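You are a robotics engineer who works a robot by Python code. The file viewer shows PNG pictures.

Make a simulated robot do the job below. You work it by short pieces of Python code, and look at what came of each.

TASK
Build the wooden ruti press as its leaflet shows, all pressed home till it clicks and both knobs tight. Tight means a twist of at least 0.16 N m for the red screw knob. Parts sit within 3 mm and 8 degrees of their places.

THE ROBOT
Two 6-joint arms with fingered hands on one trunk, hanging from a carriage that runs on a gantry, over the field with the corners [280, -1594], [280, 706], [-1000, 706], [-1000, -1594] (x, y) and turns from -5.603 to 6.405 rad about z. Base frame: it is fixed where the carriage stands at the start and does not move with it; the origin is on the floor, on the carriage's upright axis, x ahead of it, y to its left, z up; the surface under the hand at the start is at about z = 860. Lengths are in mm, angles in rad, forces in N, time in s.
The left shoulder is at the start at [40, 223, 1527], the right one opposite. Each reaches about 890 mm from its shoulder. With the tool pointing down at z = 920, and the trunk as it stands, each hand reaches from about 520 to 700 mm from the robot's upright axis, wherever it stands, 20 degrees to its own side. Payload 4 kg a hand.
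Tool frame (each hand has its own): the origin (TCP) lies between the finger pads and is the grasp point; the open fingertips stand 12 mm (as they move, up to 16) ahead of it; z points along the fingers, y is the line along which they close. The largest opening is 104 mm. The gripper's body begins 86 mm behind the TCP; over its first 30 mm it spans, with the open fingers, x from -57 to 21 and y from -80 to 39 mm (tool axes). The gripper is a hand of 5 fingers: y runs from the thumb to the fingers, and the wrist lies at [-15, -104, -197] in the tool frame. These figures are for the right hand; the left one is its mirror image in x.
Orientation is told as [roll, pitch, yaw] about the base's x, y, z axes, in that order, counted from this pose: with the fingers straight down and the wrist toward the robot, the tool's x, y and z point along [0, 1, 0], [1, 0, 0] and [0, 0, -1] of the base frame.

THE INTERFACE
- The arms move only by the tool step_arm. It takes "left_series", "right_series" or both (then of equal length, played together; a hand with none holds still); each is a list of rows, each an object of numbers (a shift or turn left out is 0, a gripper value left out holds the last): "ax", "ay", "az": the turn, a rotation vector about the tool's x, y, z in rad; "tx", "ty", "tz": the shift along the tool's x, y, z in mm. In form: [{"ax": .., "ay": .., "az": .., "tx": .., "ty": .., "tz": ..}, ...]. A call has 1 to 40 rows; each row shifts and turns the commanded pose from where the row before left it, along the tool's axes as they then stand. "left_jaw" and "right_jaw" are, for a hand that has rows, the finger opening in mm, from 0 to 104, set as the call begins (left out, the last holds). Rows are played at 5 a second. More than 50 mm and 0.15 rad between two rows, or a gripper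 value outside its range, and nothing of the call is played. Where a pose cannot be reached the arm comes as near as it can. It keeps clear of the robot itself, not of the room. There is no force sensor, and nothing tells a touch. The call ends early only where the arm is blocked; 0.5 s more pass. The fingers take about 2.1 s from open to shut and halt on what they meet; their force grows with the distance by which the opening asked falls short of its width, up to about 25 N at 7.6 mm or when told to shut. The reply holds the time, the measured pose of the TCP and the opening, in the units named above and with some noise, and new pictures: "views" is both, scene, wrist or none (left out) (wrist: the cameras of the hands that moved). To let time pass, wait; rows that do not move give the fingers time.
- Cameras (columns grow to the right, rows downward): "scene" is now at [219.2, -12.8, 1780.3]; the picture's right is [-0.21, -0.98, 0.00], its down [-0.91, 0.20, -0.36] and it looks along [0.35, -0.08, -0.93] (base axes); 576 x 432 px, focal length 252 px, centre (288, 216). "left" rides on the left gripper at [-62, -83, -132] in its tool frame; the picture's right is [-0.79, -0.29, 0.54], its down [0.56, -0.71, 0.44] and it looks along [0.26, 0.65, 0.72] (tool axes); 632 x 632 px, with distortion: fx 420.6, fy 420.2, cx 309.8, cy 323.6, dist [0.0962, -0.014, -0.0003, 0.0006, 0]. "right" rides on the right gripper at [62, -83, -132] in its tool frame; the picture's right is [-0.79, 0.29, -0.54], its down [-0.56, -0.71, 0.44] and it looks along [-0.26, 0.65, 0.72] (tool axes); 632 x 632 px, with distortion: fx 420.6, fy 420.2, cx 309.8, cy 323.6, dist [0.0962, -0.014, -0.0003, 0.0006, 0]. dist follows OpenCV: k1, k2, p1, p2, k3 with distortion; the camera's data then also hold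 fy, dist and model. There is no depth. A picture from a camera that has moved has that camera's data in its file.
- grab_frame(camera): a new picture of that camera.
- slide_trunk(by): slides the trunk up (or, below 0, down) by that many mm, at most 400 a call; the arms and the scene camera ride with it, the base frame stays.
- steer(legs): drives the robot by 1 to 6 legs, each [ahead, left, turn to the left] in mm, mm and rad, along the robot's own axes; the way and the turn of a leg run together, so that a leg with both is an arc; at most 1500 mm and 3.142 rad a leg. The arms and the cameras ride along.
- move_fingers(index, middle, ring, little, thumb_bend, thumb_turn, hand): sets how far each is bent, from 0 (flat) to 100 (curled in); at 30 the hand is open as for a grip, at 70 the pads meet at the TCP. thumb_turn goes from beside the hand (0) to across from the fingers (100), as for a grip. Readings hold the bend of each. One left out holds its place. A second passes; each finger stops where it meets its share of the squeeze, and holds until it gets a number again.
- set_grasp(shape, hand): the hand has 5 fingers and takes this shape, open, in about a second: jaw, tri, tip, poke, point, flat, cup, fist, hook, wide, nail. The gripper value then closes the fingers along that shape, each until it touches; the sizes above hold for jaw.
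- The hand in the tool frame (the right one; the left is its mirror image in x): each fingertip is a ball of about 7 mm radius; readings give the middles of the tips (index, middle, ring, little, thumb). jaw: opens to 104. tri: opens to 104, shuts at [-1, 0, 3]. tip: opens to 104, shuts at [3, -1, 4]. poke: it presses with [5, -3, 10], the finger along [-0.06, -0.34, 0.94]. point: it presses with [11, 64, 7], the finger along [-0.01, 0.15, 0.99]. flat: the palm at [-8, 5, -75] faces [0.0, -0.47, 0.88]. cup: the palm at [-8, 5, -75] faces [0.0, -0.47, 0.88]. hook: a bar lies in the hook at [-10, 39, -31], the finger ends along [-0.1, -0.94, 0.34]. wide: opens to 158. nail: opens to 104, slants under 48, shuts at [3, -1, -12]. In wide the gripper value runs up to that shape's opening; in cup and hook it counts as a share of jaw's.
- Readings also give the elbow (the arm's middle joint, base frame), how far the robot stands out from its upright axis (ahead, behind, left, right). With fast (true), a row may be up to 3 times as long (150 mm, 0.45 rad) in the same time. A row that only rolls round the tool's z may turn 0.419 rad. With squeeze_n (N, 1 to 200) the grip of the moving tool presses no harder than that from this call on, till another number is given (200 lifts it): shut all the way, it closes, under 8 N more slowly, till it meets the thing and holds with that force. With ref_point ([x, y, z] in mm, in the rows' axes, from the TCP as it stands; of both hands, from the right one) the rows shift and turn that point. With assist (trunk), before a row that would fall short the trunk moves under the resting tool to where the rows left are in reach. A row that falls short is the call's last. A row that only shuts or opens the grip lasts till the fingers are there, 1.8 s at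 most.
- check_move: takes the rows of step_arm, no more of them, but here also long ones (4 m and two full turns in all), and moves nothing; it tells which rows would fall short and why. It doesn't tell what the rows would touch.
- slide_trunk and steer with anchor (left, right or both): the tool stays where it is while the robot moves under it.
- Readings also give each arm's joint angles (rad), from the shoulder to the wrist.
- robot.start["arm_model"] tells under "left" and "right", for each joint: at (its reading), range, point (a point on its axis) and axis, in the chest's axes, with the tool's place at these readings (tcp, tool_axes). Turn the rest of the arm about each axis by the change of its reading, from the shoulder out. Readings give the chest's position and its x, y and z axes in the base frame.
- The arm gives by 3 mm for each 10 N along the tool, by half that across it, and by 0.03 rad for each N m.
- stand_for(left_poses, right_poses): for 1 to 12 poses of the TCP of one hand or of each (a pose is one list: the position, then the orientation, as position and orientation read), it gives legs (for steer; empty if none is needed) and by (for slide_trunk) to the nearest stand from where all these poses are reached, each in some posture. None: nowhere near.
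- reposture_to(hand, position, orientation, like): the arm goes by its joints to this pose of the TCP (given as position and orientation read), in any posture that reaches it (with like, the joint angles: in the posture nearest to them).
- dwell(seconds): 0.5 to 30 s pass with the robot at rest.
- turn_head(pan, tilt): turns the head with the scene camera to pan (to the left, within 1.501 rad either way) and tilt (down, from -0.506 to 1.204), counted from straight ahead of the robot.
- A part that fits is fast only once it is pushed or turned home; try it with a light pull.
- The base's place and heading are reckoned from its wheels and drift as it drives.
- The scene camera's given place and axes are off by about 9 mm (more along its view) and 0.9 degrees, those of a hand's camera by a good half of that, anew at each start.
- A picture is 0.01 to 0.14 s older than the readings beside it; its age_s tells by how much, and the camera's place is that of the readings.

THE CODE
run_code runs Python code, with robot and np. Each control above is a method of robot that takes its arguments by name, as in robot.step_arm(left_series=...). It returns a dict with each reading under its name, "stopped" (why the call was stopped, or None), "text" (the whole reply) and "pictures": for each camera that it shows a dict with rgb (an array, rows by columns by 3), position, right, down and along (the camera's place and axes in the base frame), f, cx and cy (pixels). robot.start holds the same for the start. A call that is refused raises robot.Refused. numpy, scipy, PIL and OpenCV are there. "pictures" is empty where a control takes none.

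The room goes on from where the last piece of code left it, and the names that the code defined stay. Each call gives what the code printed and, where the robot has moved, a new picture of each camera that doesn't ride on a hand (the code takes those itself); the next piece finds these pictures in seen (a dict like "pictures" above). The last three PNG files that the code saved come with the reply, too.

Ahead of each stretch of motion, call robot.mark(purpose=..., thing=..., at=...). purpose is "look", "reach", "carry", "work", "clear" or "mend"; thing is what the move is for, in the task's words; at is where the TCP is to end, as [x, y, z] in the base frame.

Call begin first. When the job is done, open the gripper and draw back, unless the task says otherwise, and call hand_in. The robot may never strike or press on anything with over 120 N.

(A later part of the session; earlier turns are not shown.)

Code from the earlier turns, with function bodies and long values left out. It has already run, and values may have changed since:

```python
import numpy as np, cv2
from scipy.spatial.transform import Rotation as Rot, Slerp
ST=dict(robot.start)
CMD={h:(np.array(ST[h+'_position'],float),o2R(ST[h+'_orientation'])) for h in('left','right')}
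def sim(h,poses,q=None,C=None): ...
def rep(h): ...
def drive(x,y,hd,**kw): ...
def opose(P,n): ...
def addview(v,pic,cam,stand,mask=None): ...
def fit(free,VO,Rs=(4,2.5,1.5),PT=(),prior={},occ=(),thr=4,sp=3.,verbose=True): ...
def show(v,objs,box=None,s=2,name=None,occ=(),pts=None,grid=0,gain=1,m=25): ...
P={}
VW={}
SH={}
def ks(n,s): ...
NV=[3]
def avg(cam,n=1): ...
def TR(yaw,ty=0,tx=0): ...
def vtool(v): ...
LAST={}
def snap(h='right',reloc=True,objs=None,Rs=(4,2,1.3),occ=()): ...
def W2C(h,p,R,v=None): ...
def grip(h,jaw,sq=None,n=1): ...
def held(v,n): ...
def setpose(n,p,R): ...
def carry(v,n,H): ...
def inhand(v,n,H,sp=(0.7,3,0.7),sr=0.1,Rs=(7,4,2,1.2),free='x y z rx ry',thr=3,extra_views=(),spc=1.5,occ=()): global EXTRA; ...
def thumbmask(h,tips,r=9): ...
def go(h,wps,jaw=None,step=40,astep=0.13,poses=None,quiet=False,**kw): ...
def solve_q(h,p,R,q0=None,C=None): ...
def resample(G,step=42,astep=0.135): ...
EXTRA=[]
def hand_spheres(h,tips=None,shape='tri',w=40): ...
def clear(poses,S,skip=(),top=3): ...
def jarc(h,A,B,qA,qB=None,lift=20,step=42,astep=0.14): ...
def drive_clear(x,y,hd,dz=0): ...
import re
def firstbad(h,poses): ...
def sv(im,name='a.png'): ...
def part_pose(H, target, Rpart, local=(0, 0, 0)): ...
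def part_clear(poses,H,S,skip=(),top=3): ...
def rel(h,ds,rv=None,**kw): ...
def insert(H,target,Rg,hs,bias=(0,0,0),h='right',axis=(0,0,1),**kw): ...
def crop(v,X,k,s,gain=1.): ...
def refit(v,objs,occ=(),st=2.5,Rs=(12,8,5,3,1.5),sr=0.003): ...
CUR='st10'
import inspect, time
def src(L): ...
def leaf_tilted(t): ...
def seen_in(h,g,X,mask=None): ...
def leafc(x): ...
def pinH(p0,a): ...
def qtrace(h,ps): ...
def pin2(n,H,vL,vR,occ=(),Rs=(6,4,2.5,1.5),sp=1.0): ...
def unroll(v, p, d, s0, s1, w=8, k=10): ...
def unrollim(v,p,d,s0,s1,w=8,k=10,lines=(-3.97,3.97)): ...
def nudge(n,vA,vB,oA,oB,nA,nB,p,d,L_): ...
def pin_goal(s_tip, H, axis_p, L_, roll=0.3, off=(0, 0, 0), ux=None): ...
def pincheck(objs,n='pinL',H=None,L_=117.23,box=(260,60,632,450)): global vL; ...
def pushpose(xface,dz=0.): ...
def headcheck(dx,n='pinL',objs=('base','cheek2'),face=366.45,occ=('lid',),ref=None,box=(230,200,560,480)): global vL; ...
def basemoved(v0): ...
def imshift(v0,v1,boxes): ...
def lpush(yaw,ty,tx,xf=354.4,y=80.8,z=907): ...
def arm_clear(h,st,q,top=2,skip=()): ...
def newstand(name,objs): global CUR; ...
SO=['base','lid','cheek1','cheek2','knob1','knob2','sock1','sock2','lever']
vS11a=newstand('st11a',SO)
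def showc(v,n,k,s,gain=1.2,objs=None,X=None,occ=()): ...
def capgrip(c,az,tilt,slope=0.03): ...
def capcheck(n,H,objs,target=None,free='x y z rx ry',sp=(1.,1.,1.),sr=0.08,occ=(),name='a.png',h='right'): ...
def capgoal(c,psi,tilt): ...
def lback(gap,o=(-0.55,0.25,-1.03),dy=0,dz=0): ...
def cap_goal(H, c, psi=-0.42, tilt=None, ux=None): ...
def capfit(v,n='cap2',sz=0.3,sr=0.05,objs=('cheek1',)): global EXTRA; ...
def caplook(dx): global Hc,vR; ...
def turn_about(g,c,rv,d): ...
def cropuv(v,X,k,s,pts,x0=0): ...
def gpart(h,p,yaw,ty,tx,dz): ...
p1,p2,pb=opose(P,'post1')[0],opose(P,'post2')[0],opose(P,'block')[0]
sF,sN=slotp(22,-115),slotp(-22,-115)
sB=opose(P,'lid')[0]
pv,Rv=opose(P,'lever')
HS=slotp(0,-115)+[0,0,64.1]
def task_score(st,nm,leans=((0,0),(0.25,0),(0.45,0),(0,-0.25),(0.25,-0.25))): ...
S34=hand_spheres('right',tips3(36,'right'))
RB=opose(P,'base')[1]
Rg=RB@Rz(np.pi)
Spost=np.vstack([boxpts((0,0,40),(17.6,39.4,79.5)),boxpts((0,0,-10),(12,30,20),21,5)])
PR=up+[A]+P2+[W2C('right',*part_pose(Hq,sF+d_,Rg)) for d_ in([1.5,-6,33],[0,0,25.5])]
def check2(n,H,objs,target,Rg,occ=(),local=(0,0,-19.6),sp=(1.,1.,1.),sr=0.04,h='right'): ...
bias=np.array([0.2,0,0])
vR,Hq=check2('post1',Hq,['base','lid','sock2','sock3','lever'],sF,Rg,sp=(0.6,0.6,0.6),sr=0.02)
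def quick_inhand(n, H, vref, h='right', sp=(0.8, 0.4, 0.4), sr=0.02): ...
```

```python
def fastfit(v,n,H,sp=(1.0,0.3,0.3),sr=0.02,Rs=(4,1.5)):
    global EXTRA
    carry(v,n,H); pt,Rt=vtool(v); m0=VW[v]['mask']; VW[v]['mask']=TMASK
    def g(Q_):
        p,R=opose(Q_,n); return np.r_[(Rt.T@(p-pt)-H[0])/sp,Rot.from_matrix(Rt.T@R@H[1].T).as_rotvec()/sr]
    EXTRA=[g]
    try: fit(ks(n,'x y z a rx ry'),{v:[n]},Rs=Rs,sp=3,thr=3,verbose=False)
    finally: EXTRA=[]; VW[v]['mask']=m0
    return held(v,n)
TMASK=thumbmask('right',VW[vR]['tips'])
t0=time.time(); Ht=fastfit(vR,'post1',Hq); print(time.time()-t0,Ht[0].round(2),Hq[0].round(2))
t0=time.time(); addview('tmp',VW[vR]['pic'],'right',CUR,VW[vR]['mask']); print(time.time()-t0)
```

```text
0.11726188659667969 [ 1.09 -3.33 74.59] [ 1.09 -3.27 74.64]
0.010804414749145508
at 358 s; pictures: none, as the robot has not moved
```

```python
def quickview(vref):
    h=VW[vref]['cam']; NV[0]+=1; v=h[0].upper()+str(NV[0]); pic=dict(VW[vref]['pic']); pic['rgb']=avg(h)['rgb']
    addview(v,pic,h,VW[vref]['stand'],VW[vref]['mask'])
    for k in('tips','cmd','read'): VW[v][k]=VW[vref][k]
    for k in('t0','t1','t2','r0','r1','r2'): P[v+'.'+k]=P[vref+'.'+k]
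    LAST[h]=v; return v
v=quickview(vR); H1=fastfit(v,'post1',Hq); 
Hp=(H1[0]+(H1[0]-Hq[0])*[0.3,0,0],H1[1])
r=insert(Hp,sF,Rg,[20.6,19.3,17.5,15,13],bias)
print(H1[0].round(2),H1[1][:,2].round(3))
vR,Hq=check2('post1',H1,['base','lid','sock2','sock3','lever'],sF,Rg,sp=(0.8,0.6,2),sr=0.03)
```

```text
right pos [ 443.  -147.5  974.4] ori [-0.025 -0.02  -0.003] d [-1.4  0.1 -0.7] da [ 0.001  0.003 -0.005] w 9.2 t 361.9 chest [-36.3, 7.7, 1380.7]
[ 1.08 -3.34 74.6 ] [-0.027  0.022 -0.999]
R169 tool [ 443.3  -148.59  974.32] true-cmd [-1.06 -0.99 -0.76] [ 0.001   0.0018 -0.006 ] tips [[7.3, 10.8, 4.1], [-10.3, 11.7, 4.5], [-0.5, -15.4, 2.5]]
edges {'R169': (469, 0.22)} pts 
R169.t0=0.57(0.32)  R169.t1=0.42(0.14)  R169.t2=0.72(0.26)  R169.r0=0.0016(0.0006)  R169.r1=-0.0007(0.0016)  R169.r2=-0.0001(0.0003)
R169 tool [ 443.94 -147.97  974.99] true-cmd [-0.42 -0.38 -0.09] [ 0.0026  0.0011 -0.0061] tips [[7.3, 10.8, 4.1], [-10.3, 11.7, 4.5], [-0.5, -15.4, 2.5]]
edges {'R169': (388, 0.22)} pts 
post1.x=441.70(0.12)  post1.y=-148.32(0.10)  post1.z=900.29(0.31)  post1.a=3.1317(0.0024)  post1.rx=0.0097(0.0011)  post1.ry=0.0080(0.0016)
in hand [ 1.4  -3.9  74.61] axis [-0.033  0.03  -0.999] change [ 0.32 -0.56  0.02] [0.5 0.4 0. ]
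error to goal: point [-0.42  0.57 -6.61] rot [ 0.01   0.008 -0.008]
at 363 s; pictures: scene, a.png
```

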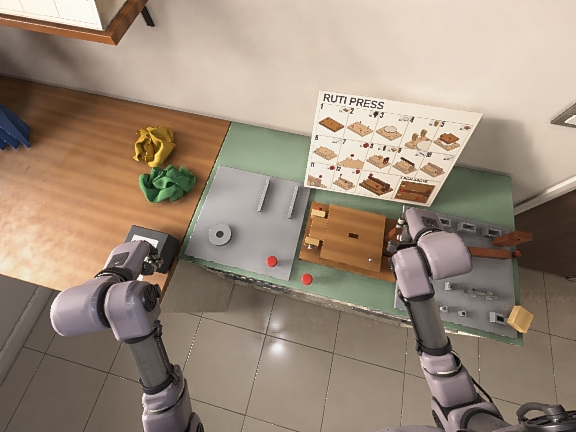

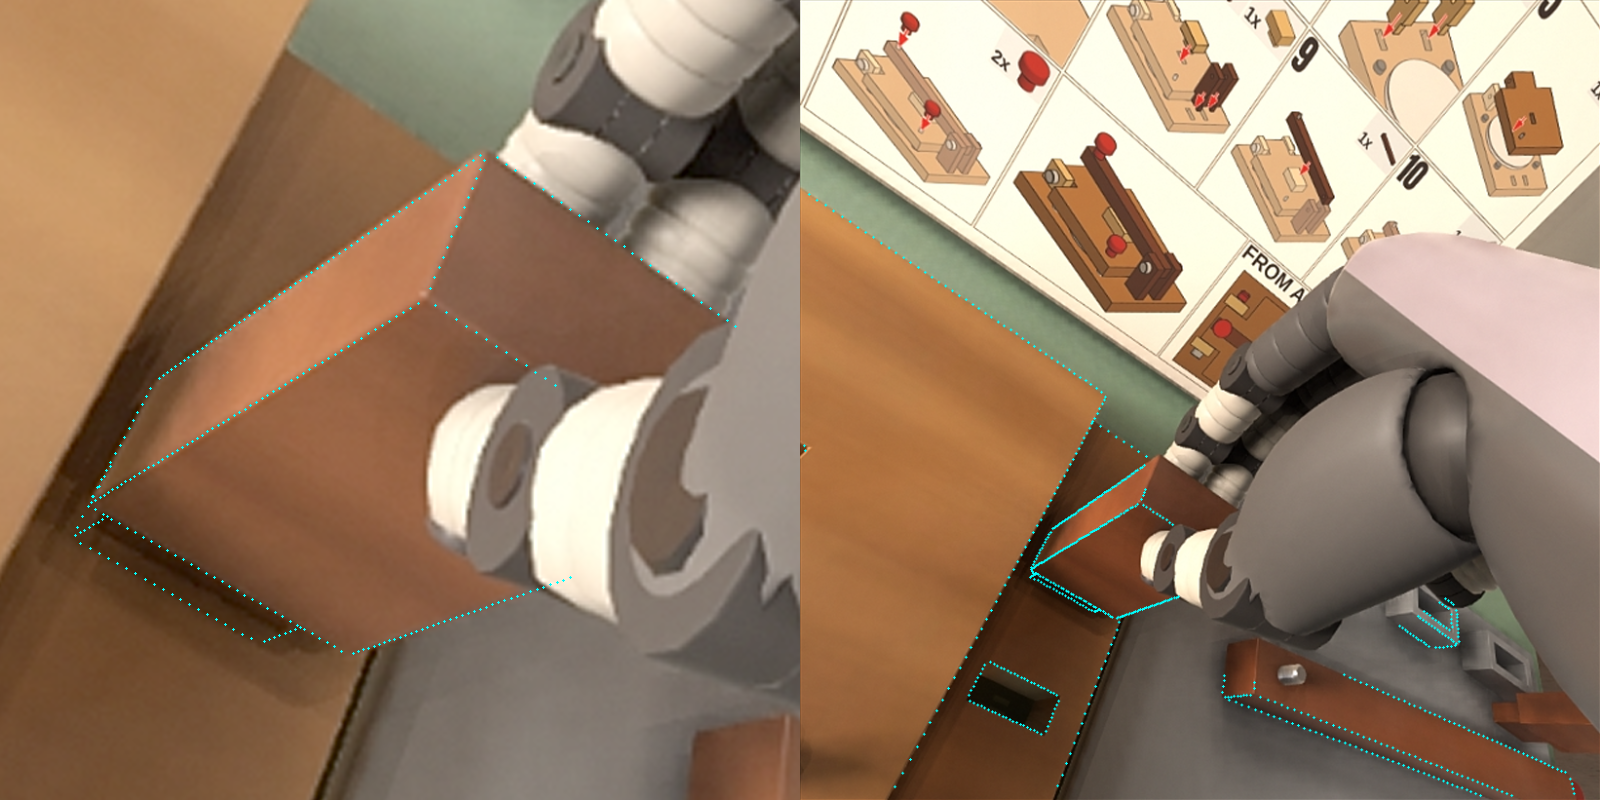

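```python
robot.mark(purpose='work',thing='first dark post (press home)',at=[float(v) for v in part_pose(Hq,sF,Rg)[0]])
r=rel('right',[(-0.3,0.3,-4),(-0.5,0.5,-9),(-0.5,0.5,-13),(-0.5,0.5,-17),(-0.5,0.5,-20)])
def seat2(n,target,Rg,objs,h='right',occ=()):
    setpose(n,target+[0,0,0.5],Rg); v=snap(h,reloc=False); refit(v,objs,occ=[n,*occ],st=2,Rs=(7,4,2.5,1.3)); m0=VW[v]['mask']; VW[v]['mask']=thumbmask(h,VW[v]['tips'])
    key=re.sub(r'\d','',n); f0=SH[key]; SH[key]=lambda P:[q for i,q in enumerate(f0(P)) if i!=1]
    try:
        fit(ks(n,'x y z rx ry'),{v:[n]},Rs=(5,3,1.3),sp=1.5,prior={n+'.x':(target[0],0.4),n+'.y':(target[1],0.4)},occ=occ); p,R=opose(P,n)
        print('seat error',(p-target).round(2),Rot.from_matrix(R@Rg.T).as_rotvec().round(3),'in hand',held(v,n)[0].round(2))
        im=show(v,[n],'auto',800,gain=1.4,m=25,occ=occ)
    finally: SH[key]=f0; VW[v]['mask']=m0
    sv(im); return v
OB=['base','lid','sock2','sock3','lever']
vR=seat2('post1',sF,Rg,OB)
```

```text
right pos [ 444.5 -147.   960.8] ori [-0.027 -0.026 -0.003] d [0.6 0.1 5.7] da [-0.001 -0.003 -0.005] w 9.9 t 364.6 chest [-36.1, 7.7, 1380.9]
R170 tool [ 444.21 -149.29  960.85] true-cmd [ 0.35 -2.19  5.77] [ 0.0004 -0.0039 -0.0062] tips [[5.7, 11.4, 4.4], [-9.8, 10.5, 4.0], [0.4, -16.1, 2.7]]
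edges {'R170': (449, 0.21)} pts 
R170.t0=0.32(0.28)  R170.t1=1.33(0.13)  R170.t2=0.52(0.23)  R170.r0=0.0020(0.0006)  R170.r1=-0.0007(0.0015)  R170.r2=-0.0005(0.0003)
R170 tool [ 444.59 -147.75  961.3 ] true-cmd [ 0.72 -0.65  6.22] [ 0.0024 -0.0046 -0.0068] tips [[5.7, 11.4, 4.4], [-9.8, 10.5, 4.0], [0.4, -16.1, 2.7]]
edges {'R170': (322, 0.25)} pts 
post1.x=441.68(0.13)  post1.y=-148.14(0.10)  post1.z=888.83(0.34)  post1.rx=0.0094(0.0013)  post1.ry=0.0021(0.0018)
seat error [-0.28  0.56  1.52] [0.009 0.002 0.   ] in hand [ 1.32 -4.91 72.35]
at 365 s; pictures: scene, a.png
```

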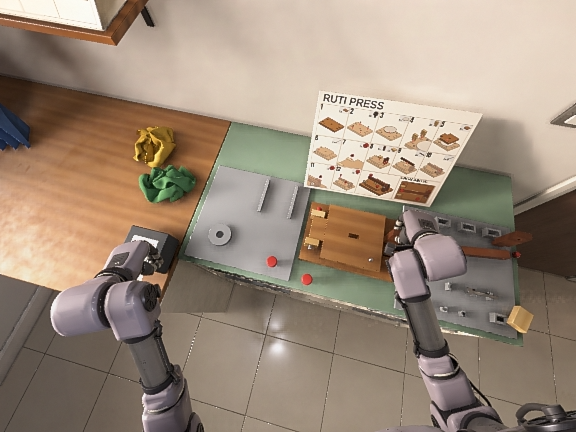

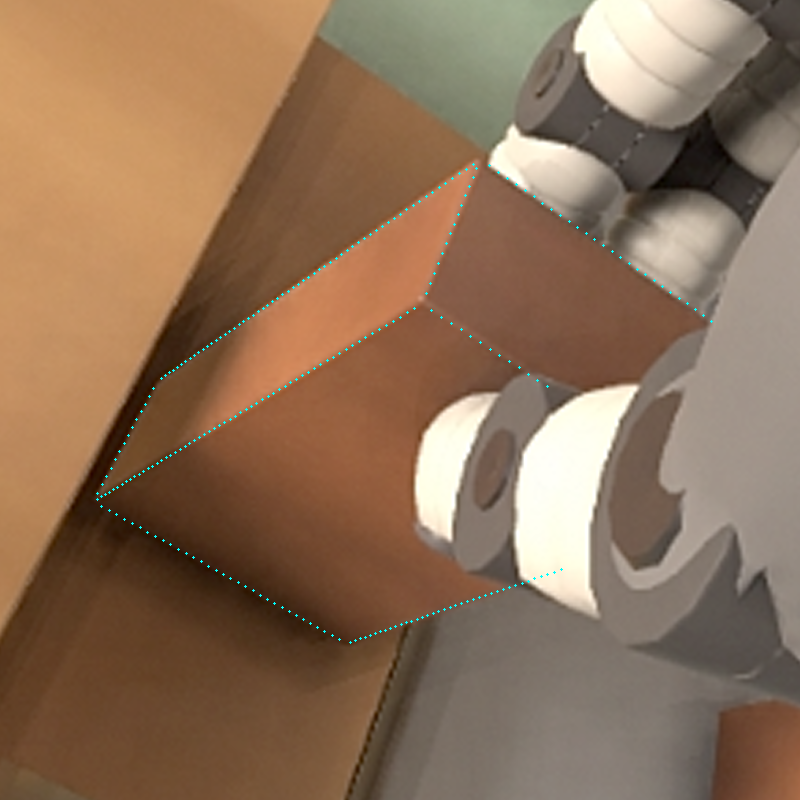

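```python
r=rel('right',[(0,0.3,-1.5),(0,0.5,-3)],jaw=0,squeeze_n=25)
vR=seat2('post1',sF,Rg,OB)
```

```text
right pos [ 444.1 -146.6  954.6] ori [-0.026 -0.027 -0.005] d [ 0.2 -0.   2.5] da [ 0.    -0.004 -0.007] w 9.1 t 368.2 chest [-36.0, 7.6, 1380.6]
R171 tool [ 445.2  -147.84  954.96] true-cmd [ 1.34 -1.25  2.87] [ 0.0008 -0.0077 -0.0063] tips [[5.9, 10.2, 3.4], [-9.8, 10.5, 4.0], [0.8, -14.1, 3.4]]
edges {'R171': (462, 0.22)} pts 
R171.t0=-0.87(0.26)  R171.t1=0.20(0.13)  R171.t2=0.83(0.21)  R171.r0=0.0012(0.0006)  R171.r1=0.0001(0.0014)  R171.r2=0.0002(0.0003)
R171 tool [ 444.34 -147.48  955.7 ] true-cmd [ 0.48 -0.88  3.62] [ 0.002  -0.0077 -0.0061] tips [[5.9, 10.2, 3.4], [-9.8, 10.5, 4.0], [0.8, -14.1, 3.4]]
edges {'R171': (323, 0.22)} pts 
post1.x=441.61(0.13)  post1.y=-148.13(0.10)  post1.z=888.99(0.32)  post1.rx=0.0055(0.0013)  post1.ry=-0.0027(0.0017)
seat error [-0.35  0.58  1.69] [ 0.006 -0.003  0.   ] in hand [ 0.96 -4.78 66.59]
at 369 s; pictures: scene, a.png
```

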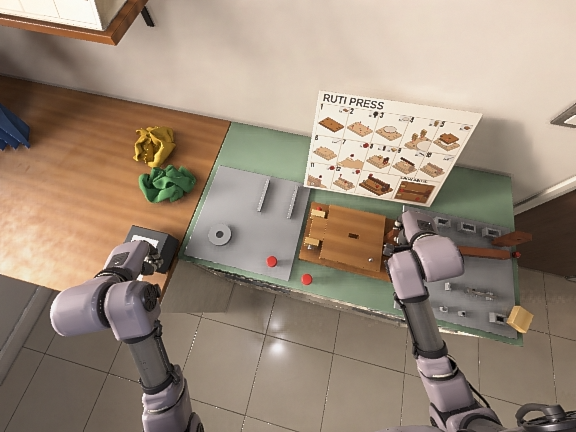

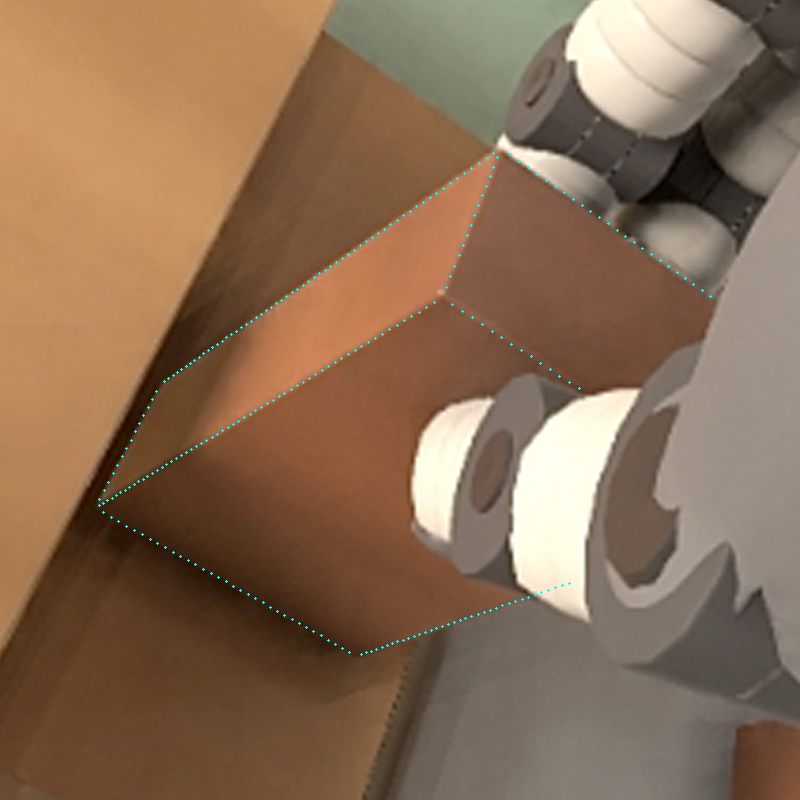

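```python
f0=SH['post']; SH['post']=lambda P:[f0(P)[0]]; setpose('post1',sF,Rg); d0={k:P[k] for k in('pt','pw','ph')}
ms={w:VW[w]['mask'] for w in('R170','R171')}
for w in ms: VW[w]['mask']=thumbmask('right',VW[w]['tips'])
fit(['post1.z'],{'R171':['post1']},Rs=(5,3,1.3),sp=1.5)
fit(['post1.z','pt','pw','ph'],{'R171':['post1'],'R170':['post1']},Rs=(3,2,1.3),sp=1.5)
a=showc('R171','post1',55,8,2.0,X=sF+[-9,0,10]); b=showc('R171','post1',55,8,2.0,X=sF+[-9,0,10],objs=['knob1']); sv(np.hstack([a,b]))
for w in ms: VW[w]['mask']=ms[w]
SH['post']=f0; print(d0, sF)
```

```text
edges {'R171': (322, 0.35)} pts 
post1.z=888.25(0.06)
edges {'R171': (324, 0.29), 'R170': (308, 0.33)} pts 
post1.z=888.09(0.14)  pt=17.72(0.06)  pw=39.59(0.06)  ph=79.83(0.16)
{'pt': 17.638099121733934, 'pw': 39.30559305998817, 'ph': 79.49794011684634} [ 441.95834699 -148.70219595  887.30771603]
at 369 s; pictures: a.png
```

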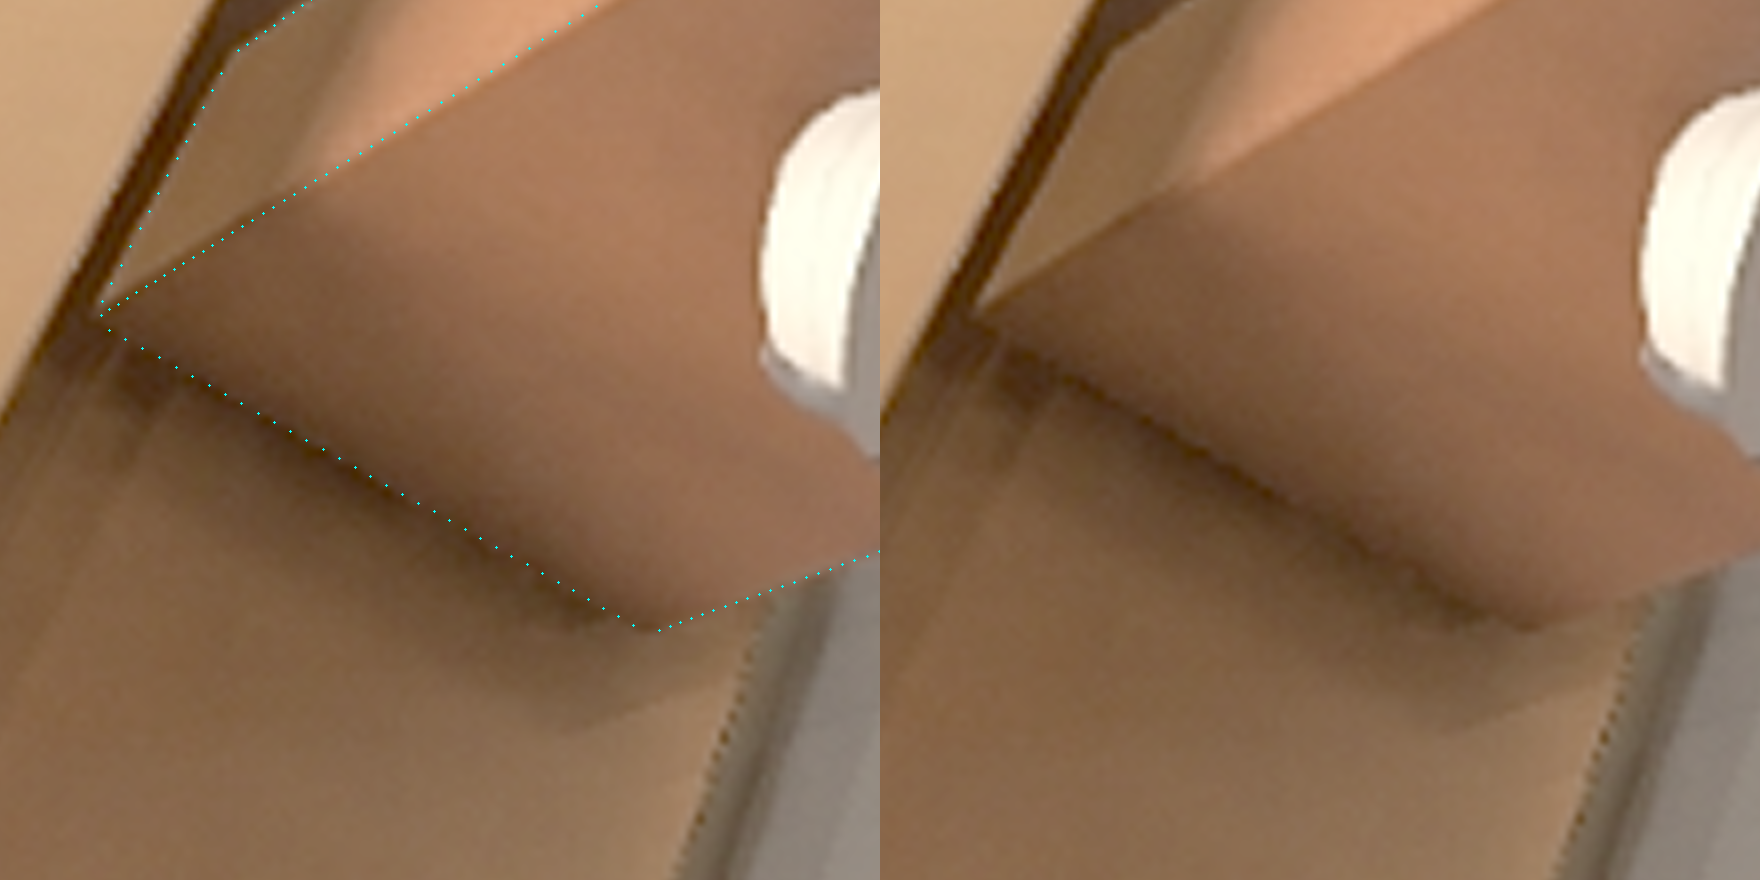

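```python
r=go('right',None,poses=[(CMD['right'][0]+[0,0,3],CMD['right'][1])]*3,jaw=30)
Rp=TR(0,0,0); TP=np.array([-1.3,0.5,0])
def toppose(c,z,R=None): R=Rp if R is None else R; return np.array([c[0],c[1],z])-R@TP,R
r=go('right',None,poses=[W2C('right',*toppose(sF,z)) for z in(970,984)])
grip('right',1,25)
r=go('right',None,poses=[W2C('right',*toppose(sF,z)) for z in(979.5,976,973,970.5,968.5)])
def seat3(n,target,Rg,objs,occ=(),h='right',X=None):
    setpose(n,target+[0,0,0.4],Rg); v=snap(h,reloc=False); refit(v,objs,occ=[n,*occ],st=2,Rs=(7,4,2.5,1.3)); m0=VW[v]['mask']; 
    key=re.sub(r'\d','',n); f0=SH[key]; SH[key]=lambda P:[q for i,q in enumerate(f0(P)) if i!=1]
    try:
        fit([n+'.z'],{v:[n]},Rs=(4,2,1.3),sp=1.5,occ=occ); print('z over seat',round(P[n+'.z']-target[2],2))
        a=show(v,[n],'auto',800,gain=1.6,m=25,occ=occ); b=showc(v,n,40,10,2.0,X=target+[-9,0,3] if X is None else X,objs=['knob1'])
    finally: SH[key]=f0
    m=min(a.shape[0],b.shape[0]); sv(np.hstack([a[:m],b[:m]])); return v
vR=seat3('post1',sF,Rg,OB)
```

```text
right pos [ 444.  -146.1  954.6] ori [-0.026 -0.023 -0.002] d [ 0.1  0.5 -0.5] da [ 0.     0.    -0.004] w 27.7 t 372.2 chest [-36.3, 7.7, 1380.7]
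right pos [ 439.4 -148.1  980.6] ori [0.    0.006 0.006] d [-1.6 -1.6  0.2] da [ 0.002 -0.002 -0.   ] w 29.7 t 373.6 chest [-36.3, 7.6, 1380.7]
grip None 0.0 [[5.8, 5.4, 5.3], [-10.6, 4.9, 1.0], [-1.0, -0.4, 1.0]] t 375.5
right pos [ 444.5 -147.3  976.5] ori [ 0.004 -0.011  0.006] d [ 3.5 -0.8 11.6] da [ 0.006 -0.019 -0.   ] w 0.0 t 377.2 chest [-36.0, 7.1, 1381.7]
R172 tool [ 444.06 -147.88  977.4 ] true-cmd [ 3.08 -1.36 12.52] [ 0.0074 -0.0175 -0.0036] tips [[6.0, 3.9, 4.2], [-9.9, 4.1, 0.2], [-1.3, 0.3, -0.7]]
edges {'R172': (462, 0.21)} pts 
R172.t0=0.50(0.31)  R172.t1=0.59(0.14)  R172.t2=0.48(0.23)  R172.r0=0.0006(0.0006)  R172.r1=-0.0018(0.0015)  R172.r2=0.0007(0.0003)
R172 tool [ 444.84 -147.16  977.99] true-cmd [ 3.86 -0.64 13.12] [ 0.008  -0.0194 -0.0029] tips [[6.0, 3.9, 4.2], [-9.9, 4.1, 0.2], [-1.3, 0.3, -0.7]]
edges {'R172': (349, 0.27)} pts 
post1.z=888.28(0.09)
z over seat 0.97
at 378 s; pictures: scene, a.png
```

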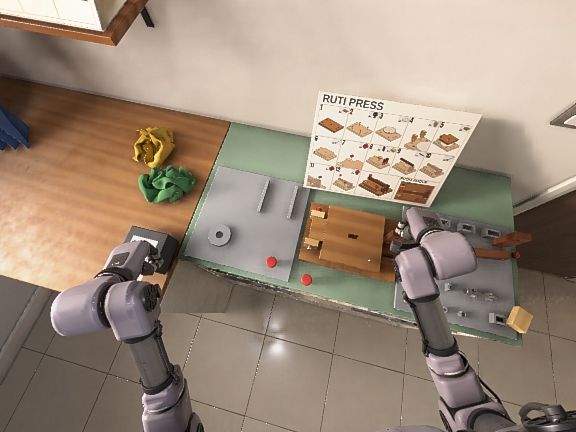

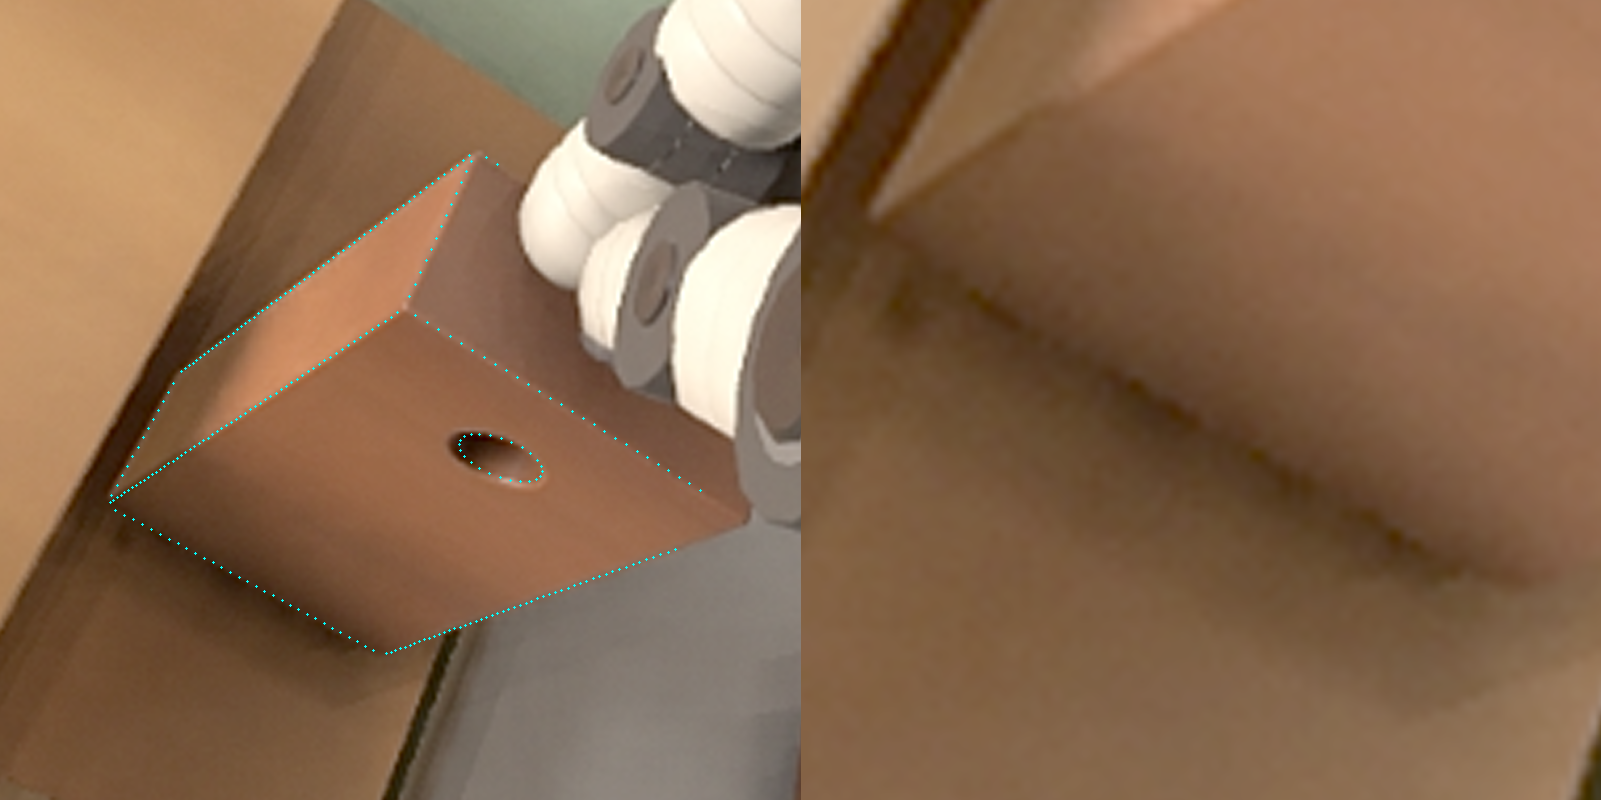

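```python
vRa=vR; LAST['right']='R169'
r=go('right',None,poses=[W2C('right',*toppose(sF,z)) for z in(976,985)])
grip('right',31)
gq=gpart('right',sF,0,0,0,71.5)
r=go('right',None,poses=[W2C('right',gq[0]+[0,0,z],gq[1]) for z in(8,0)])
grip('right',0,20)
vR0=snap('right',reloc=False); refit(vR0,OB,occ=['post1'],st=2,Rs=(7,4,2.5,1.3))
r=rel('right',[(0,0,2),(0,0,4)])
vR=seat3('post1',sF,Rg,OB)
```

```text
right pos [ 441.1 -147.8  984.2] ori [ 0.003 -0.003  0.005] d [-0.8 -0.8 -0.9] da [ 0.006 -0.002 -0.001] w 0.0 t 381.0 chest [-37.7, 8.1, 1380.2]
grip None 32.1 [[8.3, 22.0, 4.2], [-10.4, 22.3, 4.1], [0.4, -24.4, 2.7]] t 382.2
right pos [ 442.7 -148.5  963. ] ori [ 0.003 -0.003  0.005] d [-1.  -0.8  0.5] da [ 0.006 -0.002 -0.001] w 32.5 t 383.4 chest [-37.8, 8.1, 1380.3]
grip None 13.8 [[6.9, 12.3, 3.5], [-9.9, 12.4, 3.9], [0.4, -14.6, 2.1]] t 385.4
R173 tool [ 443.64 -149.93  961.65] true-cmd [-0.04 -2.2  -0.86] [ 0.0042 -0.003  -0.0028] tips [[6.9, 12.3, 3.5], [-9.9, 12.4, 3.9], [0.4, -14.6, 2.1]]
edges {'R173': (449, 0.21)} pts 
R173.t0=-0.33(0.28)  R173.t1=0.78(0.14)  R173.t2=1.21(0.21)  R173.r0=0.0024(0.0006)  R173.r1=-0.0001(0.0014)  R173.r2=0.0009(0.0003)
R173 tool [ 443.38 -148.76  962.72] true-cmd [-0.3  -1.04  0.22] [ 0.0065 -0.0031 -0.0019] tips [[6.9, 12.3, 3.5], [-9.9, 12.4, 3.9], [0.4, -14.6, 2.1]]
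right pos [ 442.3 -149.2  962.5] ori [ 0.003 -0.001  0.005] d [-1.4 -1.5 -4. ] da [ 0.006  0.    -0.001] w 12.9 t 387.3 chest [-37.7, 8.2, 1380.2]
R174 tool [ 444.15 -149.69  963.58] true-cmd [ 0.48 -1.97 -2.92] [ 0.0053 -0.0018 -0.0018] tips [[7.4, 13.6, 3.1], [-9.9, 12.4, 3.9], [0.4, -14.6, 2.1]]
edges {'R174': (467, 0.22)} pts 
R174.t0=-1.12(0.28)  R174.t1=0.81(0.14)  R174.t2=0.11(0.21)  R174.r0=0.0009(0.0006)  R174.r1=0.0001(0.0014)  R174.r2=-0.0001(0.0003)
R174 tool [ 443.02 -148.77  963.63] true-cmd [-0.66 -1.04 -2.87] [ 0.0062 -0.0017 -0.0019] tips [[7.4, 13.6, 3.1], [-9.9, 12.4, 3.9], [0.4, -14.6, 2.1]]
edges {'R174': (258, 0.37)} pts 
post1.z=887.79(0.14)
z over seat 0.48
at 388 s; pictures: scene, a.png
```

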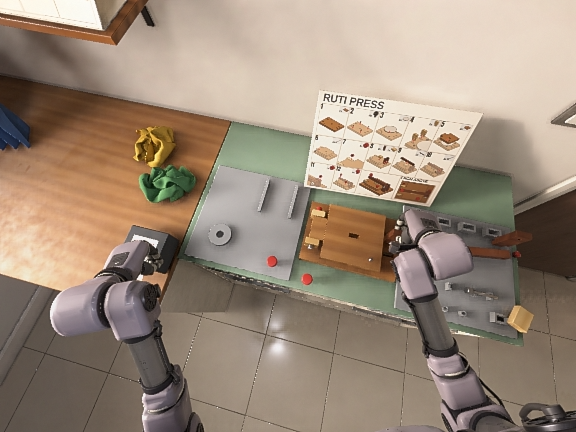

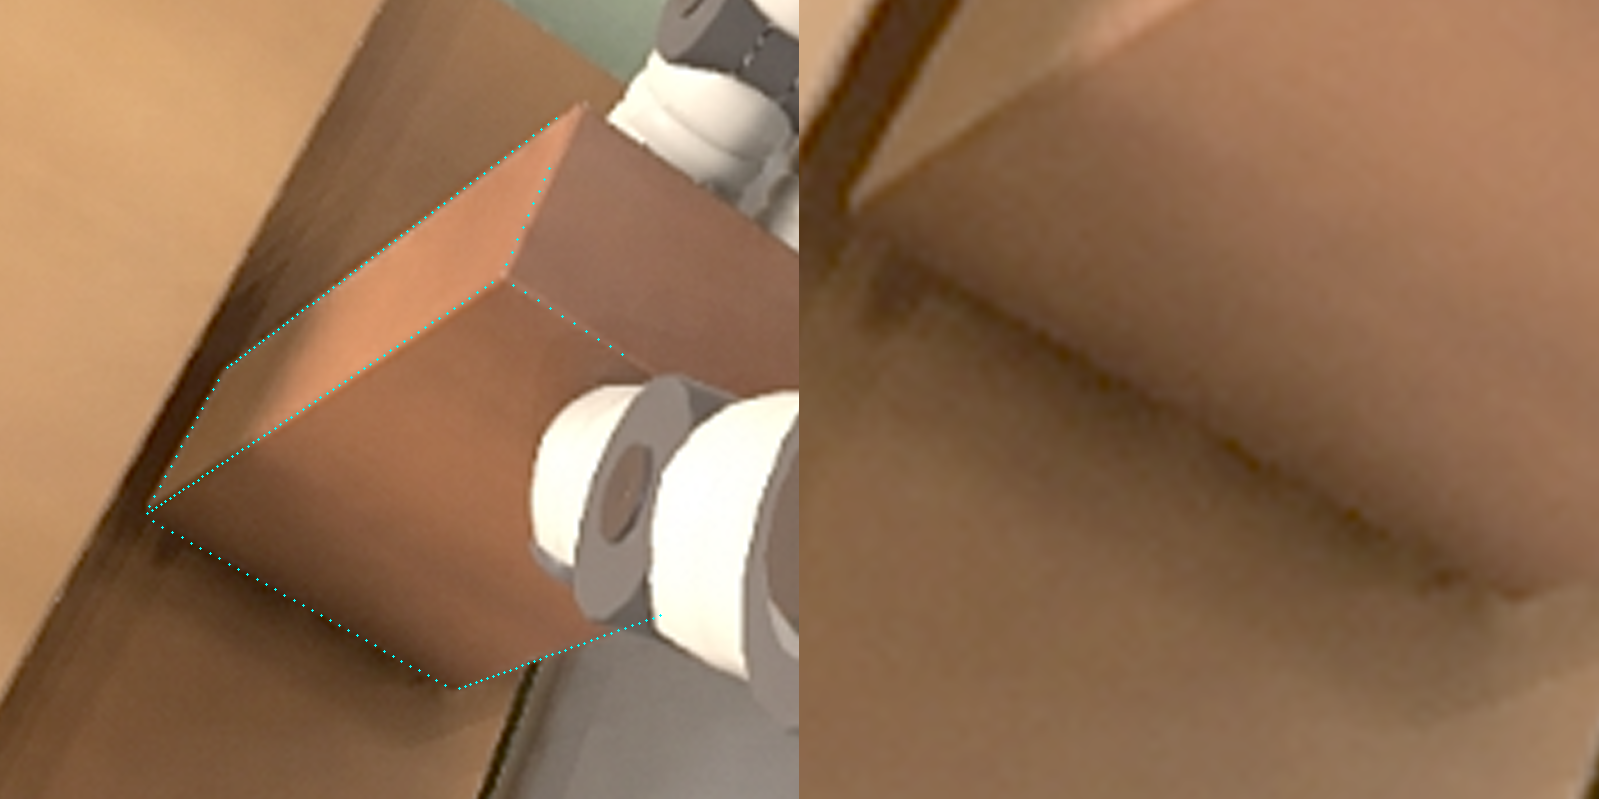

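```python
setpose('post1',sF,Rg)
robot.mark(purpose='clear',thing='first dark post',at=[442.,-160.,1000.])
r=go('right',None,poses=[(CMD['right'][0]+[0,0,-3],CMD['right'][1])]*3,jaw=34)
pb=opose(P,'block')[0]
tasks={'post2':((p2,0,71),(p2,0,120),(sN,0,71),(sN,0,115)),'block':((pb,1.124,12),(pb,1.124,60),(sB,0,12),(sB,0,50)),'lever':((pv+Rv@[0,112,0],0.136,4),(pv+Rv@[0,112,0],0.136,70),(HS+[0,112,0],0,4),(HS+[0,112,0],0,35))}
out=[]
for hd in(0.2,0.28,0.36):
    for x in(-160,-130,-100):
        for y in(60,100,140):
            st=(x,y,hd,1380); o=[task_score(st,n,((0,0),(0.15,0),(0.3,0))) for n in tasks]; out.append((min(k[0] for k in o),st,o))
out.sort(key=lambda o:-o[0])
for o in out[:8]: print(o)
```

```text
right pos [ 442.5 -149.   962.4] ori [ 0.003 -0.004  0.005] d [-1.2 -1.3 -1.1] da [ 0.006 -0.003 -0.001] w 24.1 t 389.6 chest [-37.6, 8.1, 1380.4]
(0.19, (-160, 60, 0.36, 1380), [(0.38, (0, 0)), (0.19, (0.15, 0)), (0.34, (0.3, 0))])
(0.14, (-100, 60, 0.28, 1380), [(0.26, (0, 0)), (0.14, (0.3, 0)), (0.15, (0.3, 0))])
(0.11, (-160, 60, 0.28, 1380), [(0.4, (0, 0)), (0.11, (0.15, 0)), (0.21, (0.3, 0))])
(0.11, (-160, 100, 0.28, 1380), [(0.26, (0, 0)), (0.11, (0, 0)), (0.36, (0.3, 0))])
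(0.11, (-160, 100, 0.36, 1380), [(0.32, (0, 0)), (0.11, (0, 0)), (0.41, (0.3, 0))])
(0.09, (-130, 60, 0.36, 1380), [(0.28, (0.3, 0)), (0.14, (0.15, 0)), (0.09, (0.3, 0))])
(0.07, (-100, 100, 0.2, 1380), [(0.31, (0, 0)), (0.07, (0.15, 0)), (0.19, (0.3, 0))])
(0.07, (-130, 60, 0.28, 1380), [(0.36, (0, 0)), (0.07, (0.15, 0)), (0.18, (0.3, 0))])
at 390 s; pictures: scene
```

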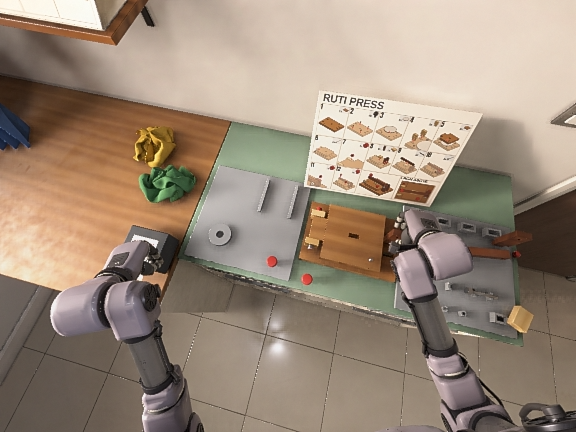

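```python
r=rel('right',[(0,0,8),(0,-2,24),(4,-14,42)])
S13=(-160,60,0.36,1380); print(drive_clear(*S13[:3])['left'])
robot.mark(purpose='reach',thing='second dark post',at=[float(v) for v in gpart('right',p2,0,0,0,71)[0]])
r=drive(*S13[:3],anchor='right'); rep('right'); vS=newstand('st13',SO); stn=(*ST['robot x, y, heading'],1380)
fit(ks('post2','x y a'),{vS:['post2'],vS11a:['post2'],'R169':['post2']},Rs=(3,2,1.3),sp=2); p2=opose(P,'post2')[0]
Bc=gpart('right',p2,P['post2.a'],0,0,71+34); qA=np.array(ST['right_joint angles'])
P2,qB=jarc('right',CMD['right'],Bc,qA,None,lift=12); PR=P2+[gpart('right',p2,P['post2.a'],0,0,71+26)]
dense=resample([CMD['right']]+PR,8,0.04); print(len(PR),sim('right',PR),firstbad('right',PR),clear(dense,S34,top=3))
```

```text
right pos [ 446.5 -162.7 1005.7] ori [ 0.003 -0.003  0.005] d [-1.2 -1.   0.2] da [ 0.006 -0.002 -0.001] w 35.4 t 393.2 chest [-37.6, 8.1, 1380.3]
([(75.7, 'env10', 11, 6), (270.2, 'knob2', 10, 0)], array([ 123.,  467., 1011.]))
None [-157.3, 62.7, 0.357] [-159.3, 58.9, 1380.4]
right pos [ 448.5 -163.2 1005.6] ori [-0.003  0.001  0.005] d [0. 0. 0.] da [0. 0. 0.] w 35.4 t 396.7 chest [-159.3, 58.9, 1380.4]
edges {'S175': (368, 0.24)} pts 
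st13.x=-0.09(0.28)  st13.y=-0.79(0.26)  st13.a=-0.0004(0.0012)
edges {'S145': (63, 0.19), 'R169': (95, 0.16), 'S175': (44, 0.33)} pts 
post2.x=516.89(0.13)  post2.y=-476.30(0.29)  post2.a=-0.0088(0.0057)
9 {'margin': np.float64(0.57), 'err': np.float64(0.0), 'jump': np.float64(0.16), 'q': array([ 0.09,  1.09,  0.  ,  1.19,  1.07, -0.84,  0.04])} (None, '') [(16.0, 'post2', 14, 41), (29.6, 'post1', 14, 0), (85.9, 'lid', 10, 0)]
at 399 s; pictures: scene
```

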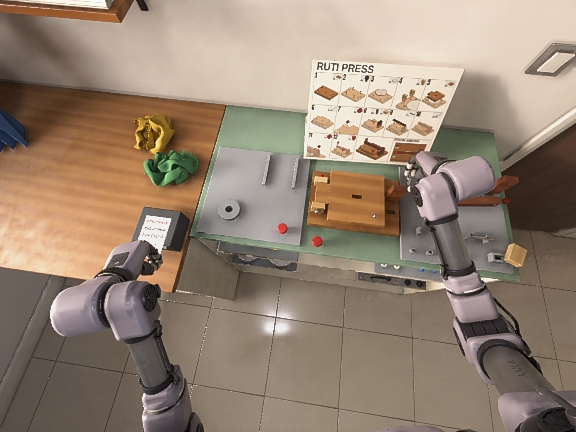

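```python
r=go('right',None,poses=PR)
vR=snap('right',reloc=False); refit(vR,['sock2','sock3','sock4','lever','post2'],st=2,Rs=(7,4,2.5,1.3))
fit(ks('post2','x y a'),{vR:['post2'],vS11a:['post2'],'R169':['post2']},Rs=(3,2,1.3),sp=2); p2=opose(P,'post2')[0]
sv(show(vR,['sock2','sock3','sock4','lever','post2','cap1'],s=1.8))
```

```text
right pos [ 516.8 -477.2  988.6] ori [-0.003  0.003 -0.01 ] d [-1.4 -1.5  0.4] da [-0.003  0.003 -0.001] w 35.4 t 403.3 chest [-159.4, 58.9, 1380.4]
R176 tool [ 516.55 -476.56  988.  ] true-cmd [-1.64 -0.85 -0.24] [-0.0043  0.0033 -0.002 ] tips [[8.3, 24.5, 3.8], [-9.4, 24.0, 3.3], [-0.3, -25.2, 2.0]]
edges {'R176': (901, 0.21)} pts 
R176.t0=0.09(0.19)  R176.t1=-0.36(0.22)  R176.t2=0.18(0.10)  R176.r0=0.0014(0.0009)  R176.r1=0.0017(0.0008)  R176.r2=0.0011(0.0005)
R176 tool [ 516.49 -476.65  987.96] true-cmd [-1.7  -0.94 -0.28] [-0.0029  0.005  -0.0009] tips [[8.3, 24.5, 3.8], [-9.4, 24.0, 3.3], [-0.3, -25.2, 2.0]]
edges {'S145': (63, 0.22), 'R169': (95, 0.2), 'R176': (346, 0.23)} pts 
post2.x=516.92(0.04)  post2.y=-476.19(0.04)  post2.a=-0.0052(0.0024)
at 404 s; pictures: scene, a.png
```

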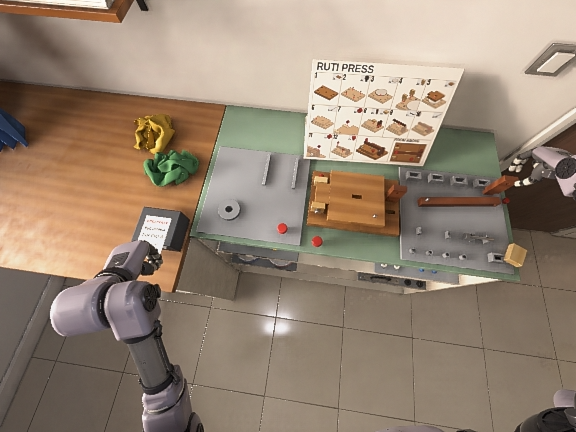

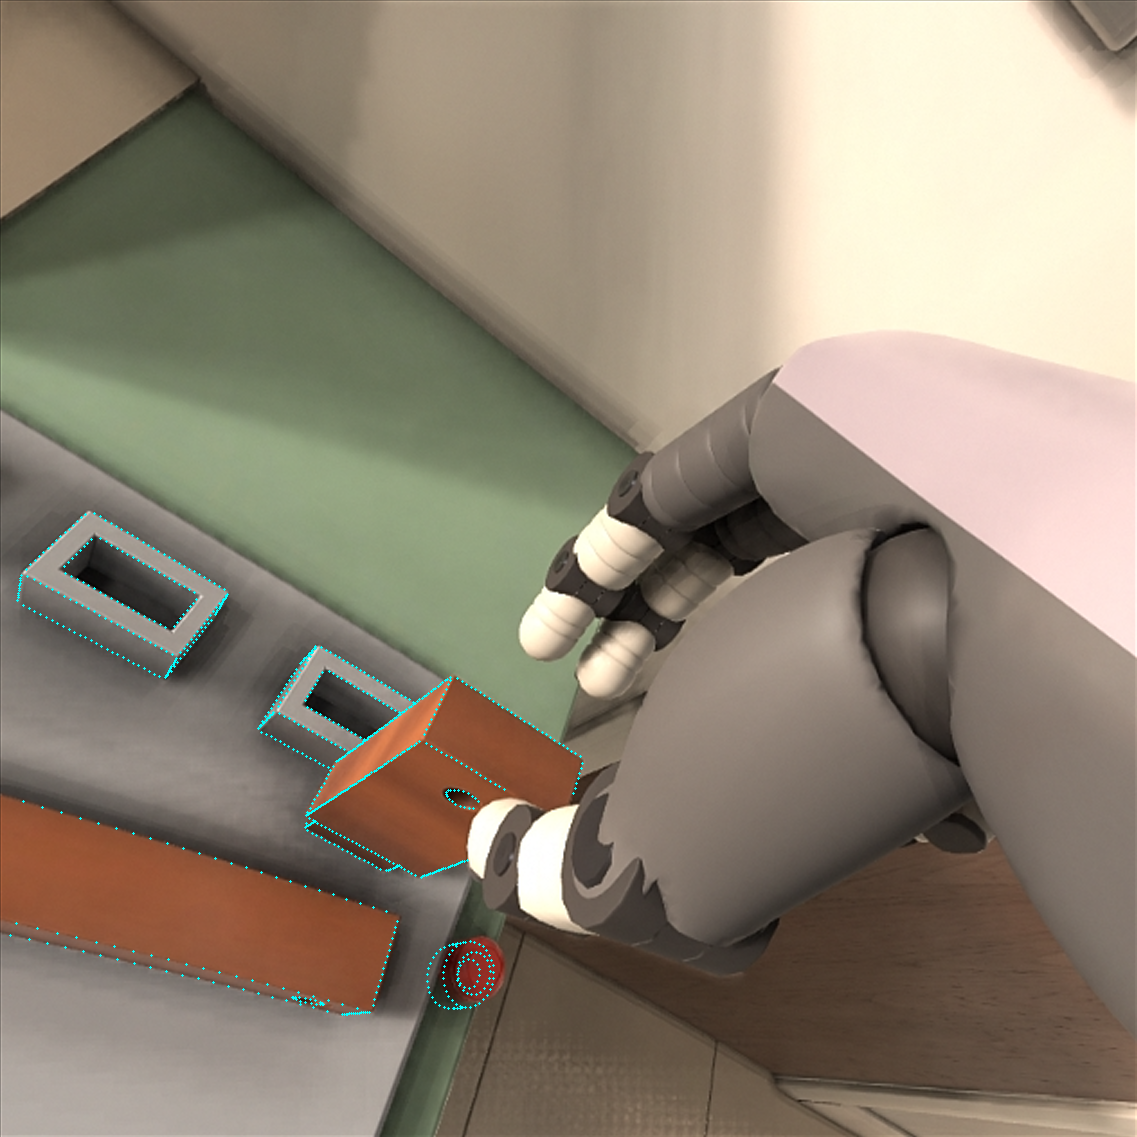

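```python
vCapA=vR; ca=crop(vR,[497,-532,868],36,11,1.5)
r=go('right',None,poses=[W2C('right',*gpart('right',p2,P['post2.a'],0,0,71+z)) for z in(13,4,0)])
grip('right',0,20)
vR=snap('right',reloc=False); refit(vR,['sock3','sock4','lever'],occ=['post2'],st=2,Rs=(7,4,2.5,1.3))
H0=held(vR,'post2'); Hq,im=inhand(vR,'post2',H0,sp=(1.5,1.5,0.5),sr=0.04,free='x y z a rx ry'); sv(im)
sv(np.hstack([ca,crop(vR,[497,-532,868],36,11,1.5)]),'b.png'); vCapA2=vR
Rg2=RB; pt,Rt=vtool(vR)
up=[W2C('right',pt+[0,0,z],Rt) for z in(6,22)]; A=W2C('right',pt+[-8,8,44],Rt)
Bc=W2C('right',*part_pose(Hq,sN+[-2,-30,46],Rg2)); qA=solve_q('right',*A)
P2,qB=jarc('right',A,Bc,qA,None,lift=8)
PR=up+[A]+P2+[W2C('right',*part_pose(Hq,sN+d_,Rg2)) for d_ in([-0.5,-10,36],[0,-1,27],[0,0,24.5])]
dense=resample([CMD['right']]+PR,6,0.04); Sr=hand_spheres('right',ST['right_fingertips'])
print(len(PR),sim('right',PR),firstbad('right',PR),clear(dense,Sr,skip=['post2'],top=3),part_clear(dense[4:],Hq,Spost,skip=['post2'],top=4),clear(part_pose(Hq,sN+[0,0,-3],Rg2),Sr,skip=['post2'],top=1))
```

```text
right pos [ 517.5 -474.5  962.8] ori [ 0.007 -0.003 -0.008] d [-2.4  0.2  0.3] da [ 0.004  0.002 -0.004] w 35.4 t 407.1 chest [-159.5, 59.0, 1380.4]
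grip None 10.7 [[6.9, 12.0, 4.8], [-10.0, 11.9, 4.6], [-0.4, -17.4, 2.4]] t 408.7
R177 tool [ 518.83 -475.82  962.92] true-cmd [-1.1  -1.17  0.39] [ 0.0031  0.0015 -0.0067] tips [[6.9, 12.0, 4.8], [-10.0, 11.9, 4.6], [-0.4, -17.4, 2.4]]
edges {'R177': (609, 0.2)} pts 
R177.t0=-0.85(0.35)  R177.t1=1.23(0.46)  R177.t2=-0.72(0.19)  R177.r0=0.0005(0.0018)  R177.r1=-0.0010(0.0017)  R177.r2=0.0010(0.0008)
R177 tool [ 518.17 -474.45  962.25] true-cmd [-1.75  0.2  -0.27] [ 0.0036  0.0005 -0.0058] tips [[6.9, 12.0, 4.8], [-10.0, 11.9, 4.6], [-0.4, -17.4, 2.4]]
edges {'R177': (385, 0.2)} pts 
post2.x=515.75(0.10)  post2.y=-477.93(0.09)  post2.z=887.50(0.28)  post2.a=-0.0043(0.0024)  post2.rx=-0.0195(0.0010)  post2.ry=0.0086(0.0013)
in hand [-3.99 -2.72 74.72] axis [ 0.026  0.013 -1.   ] change [-1.76 -1.15  0.13] [ 0.5 -1.1 -0.1]
14 {'margin': np.float64(0.36), 'err': np.float64(0.0), 'jump': np.float64(0.15), 'q': array([-0.06,  0.42,  0.  ,  2.09,  0.12, -1.41,  0.55])} (None, '') [(17.6, 'post1', 11, 65), (59.0, 'lid', 10, 65), (67.5, 'lever', 14, 0)] [(4.7, 'base', 21, 61), (9.4, 'lid', 20, 61), (13.4, 'sock4', 21, 0), (15.1, 'lever', 21, 0)] [(1.8, 'post1', 1, 0)]
at 411 s; pictures: scene, a.png, b.png
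```

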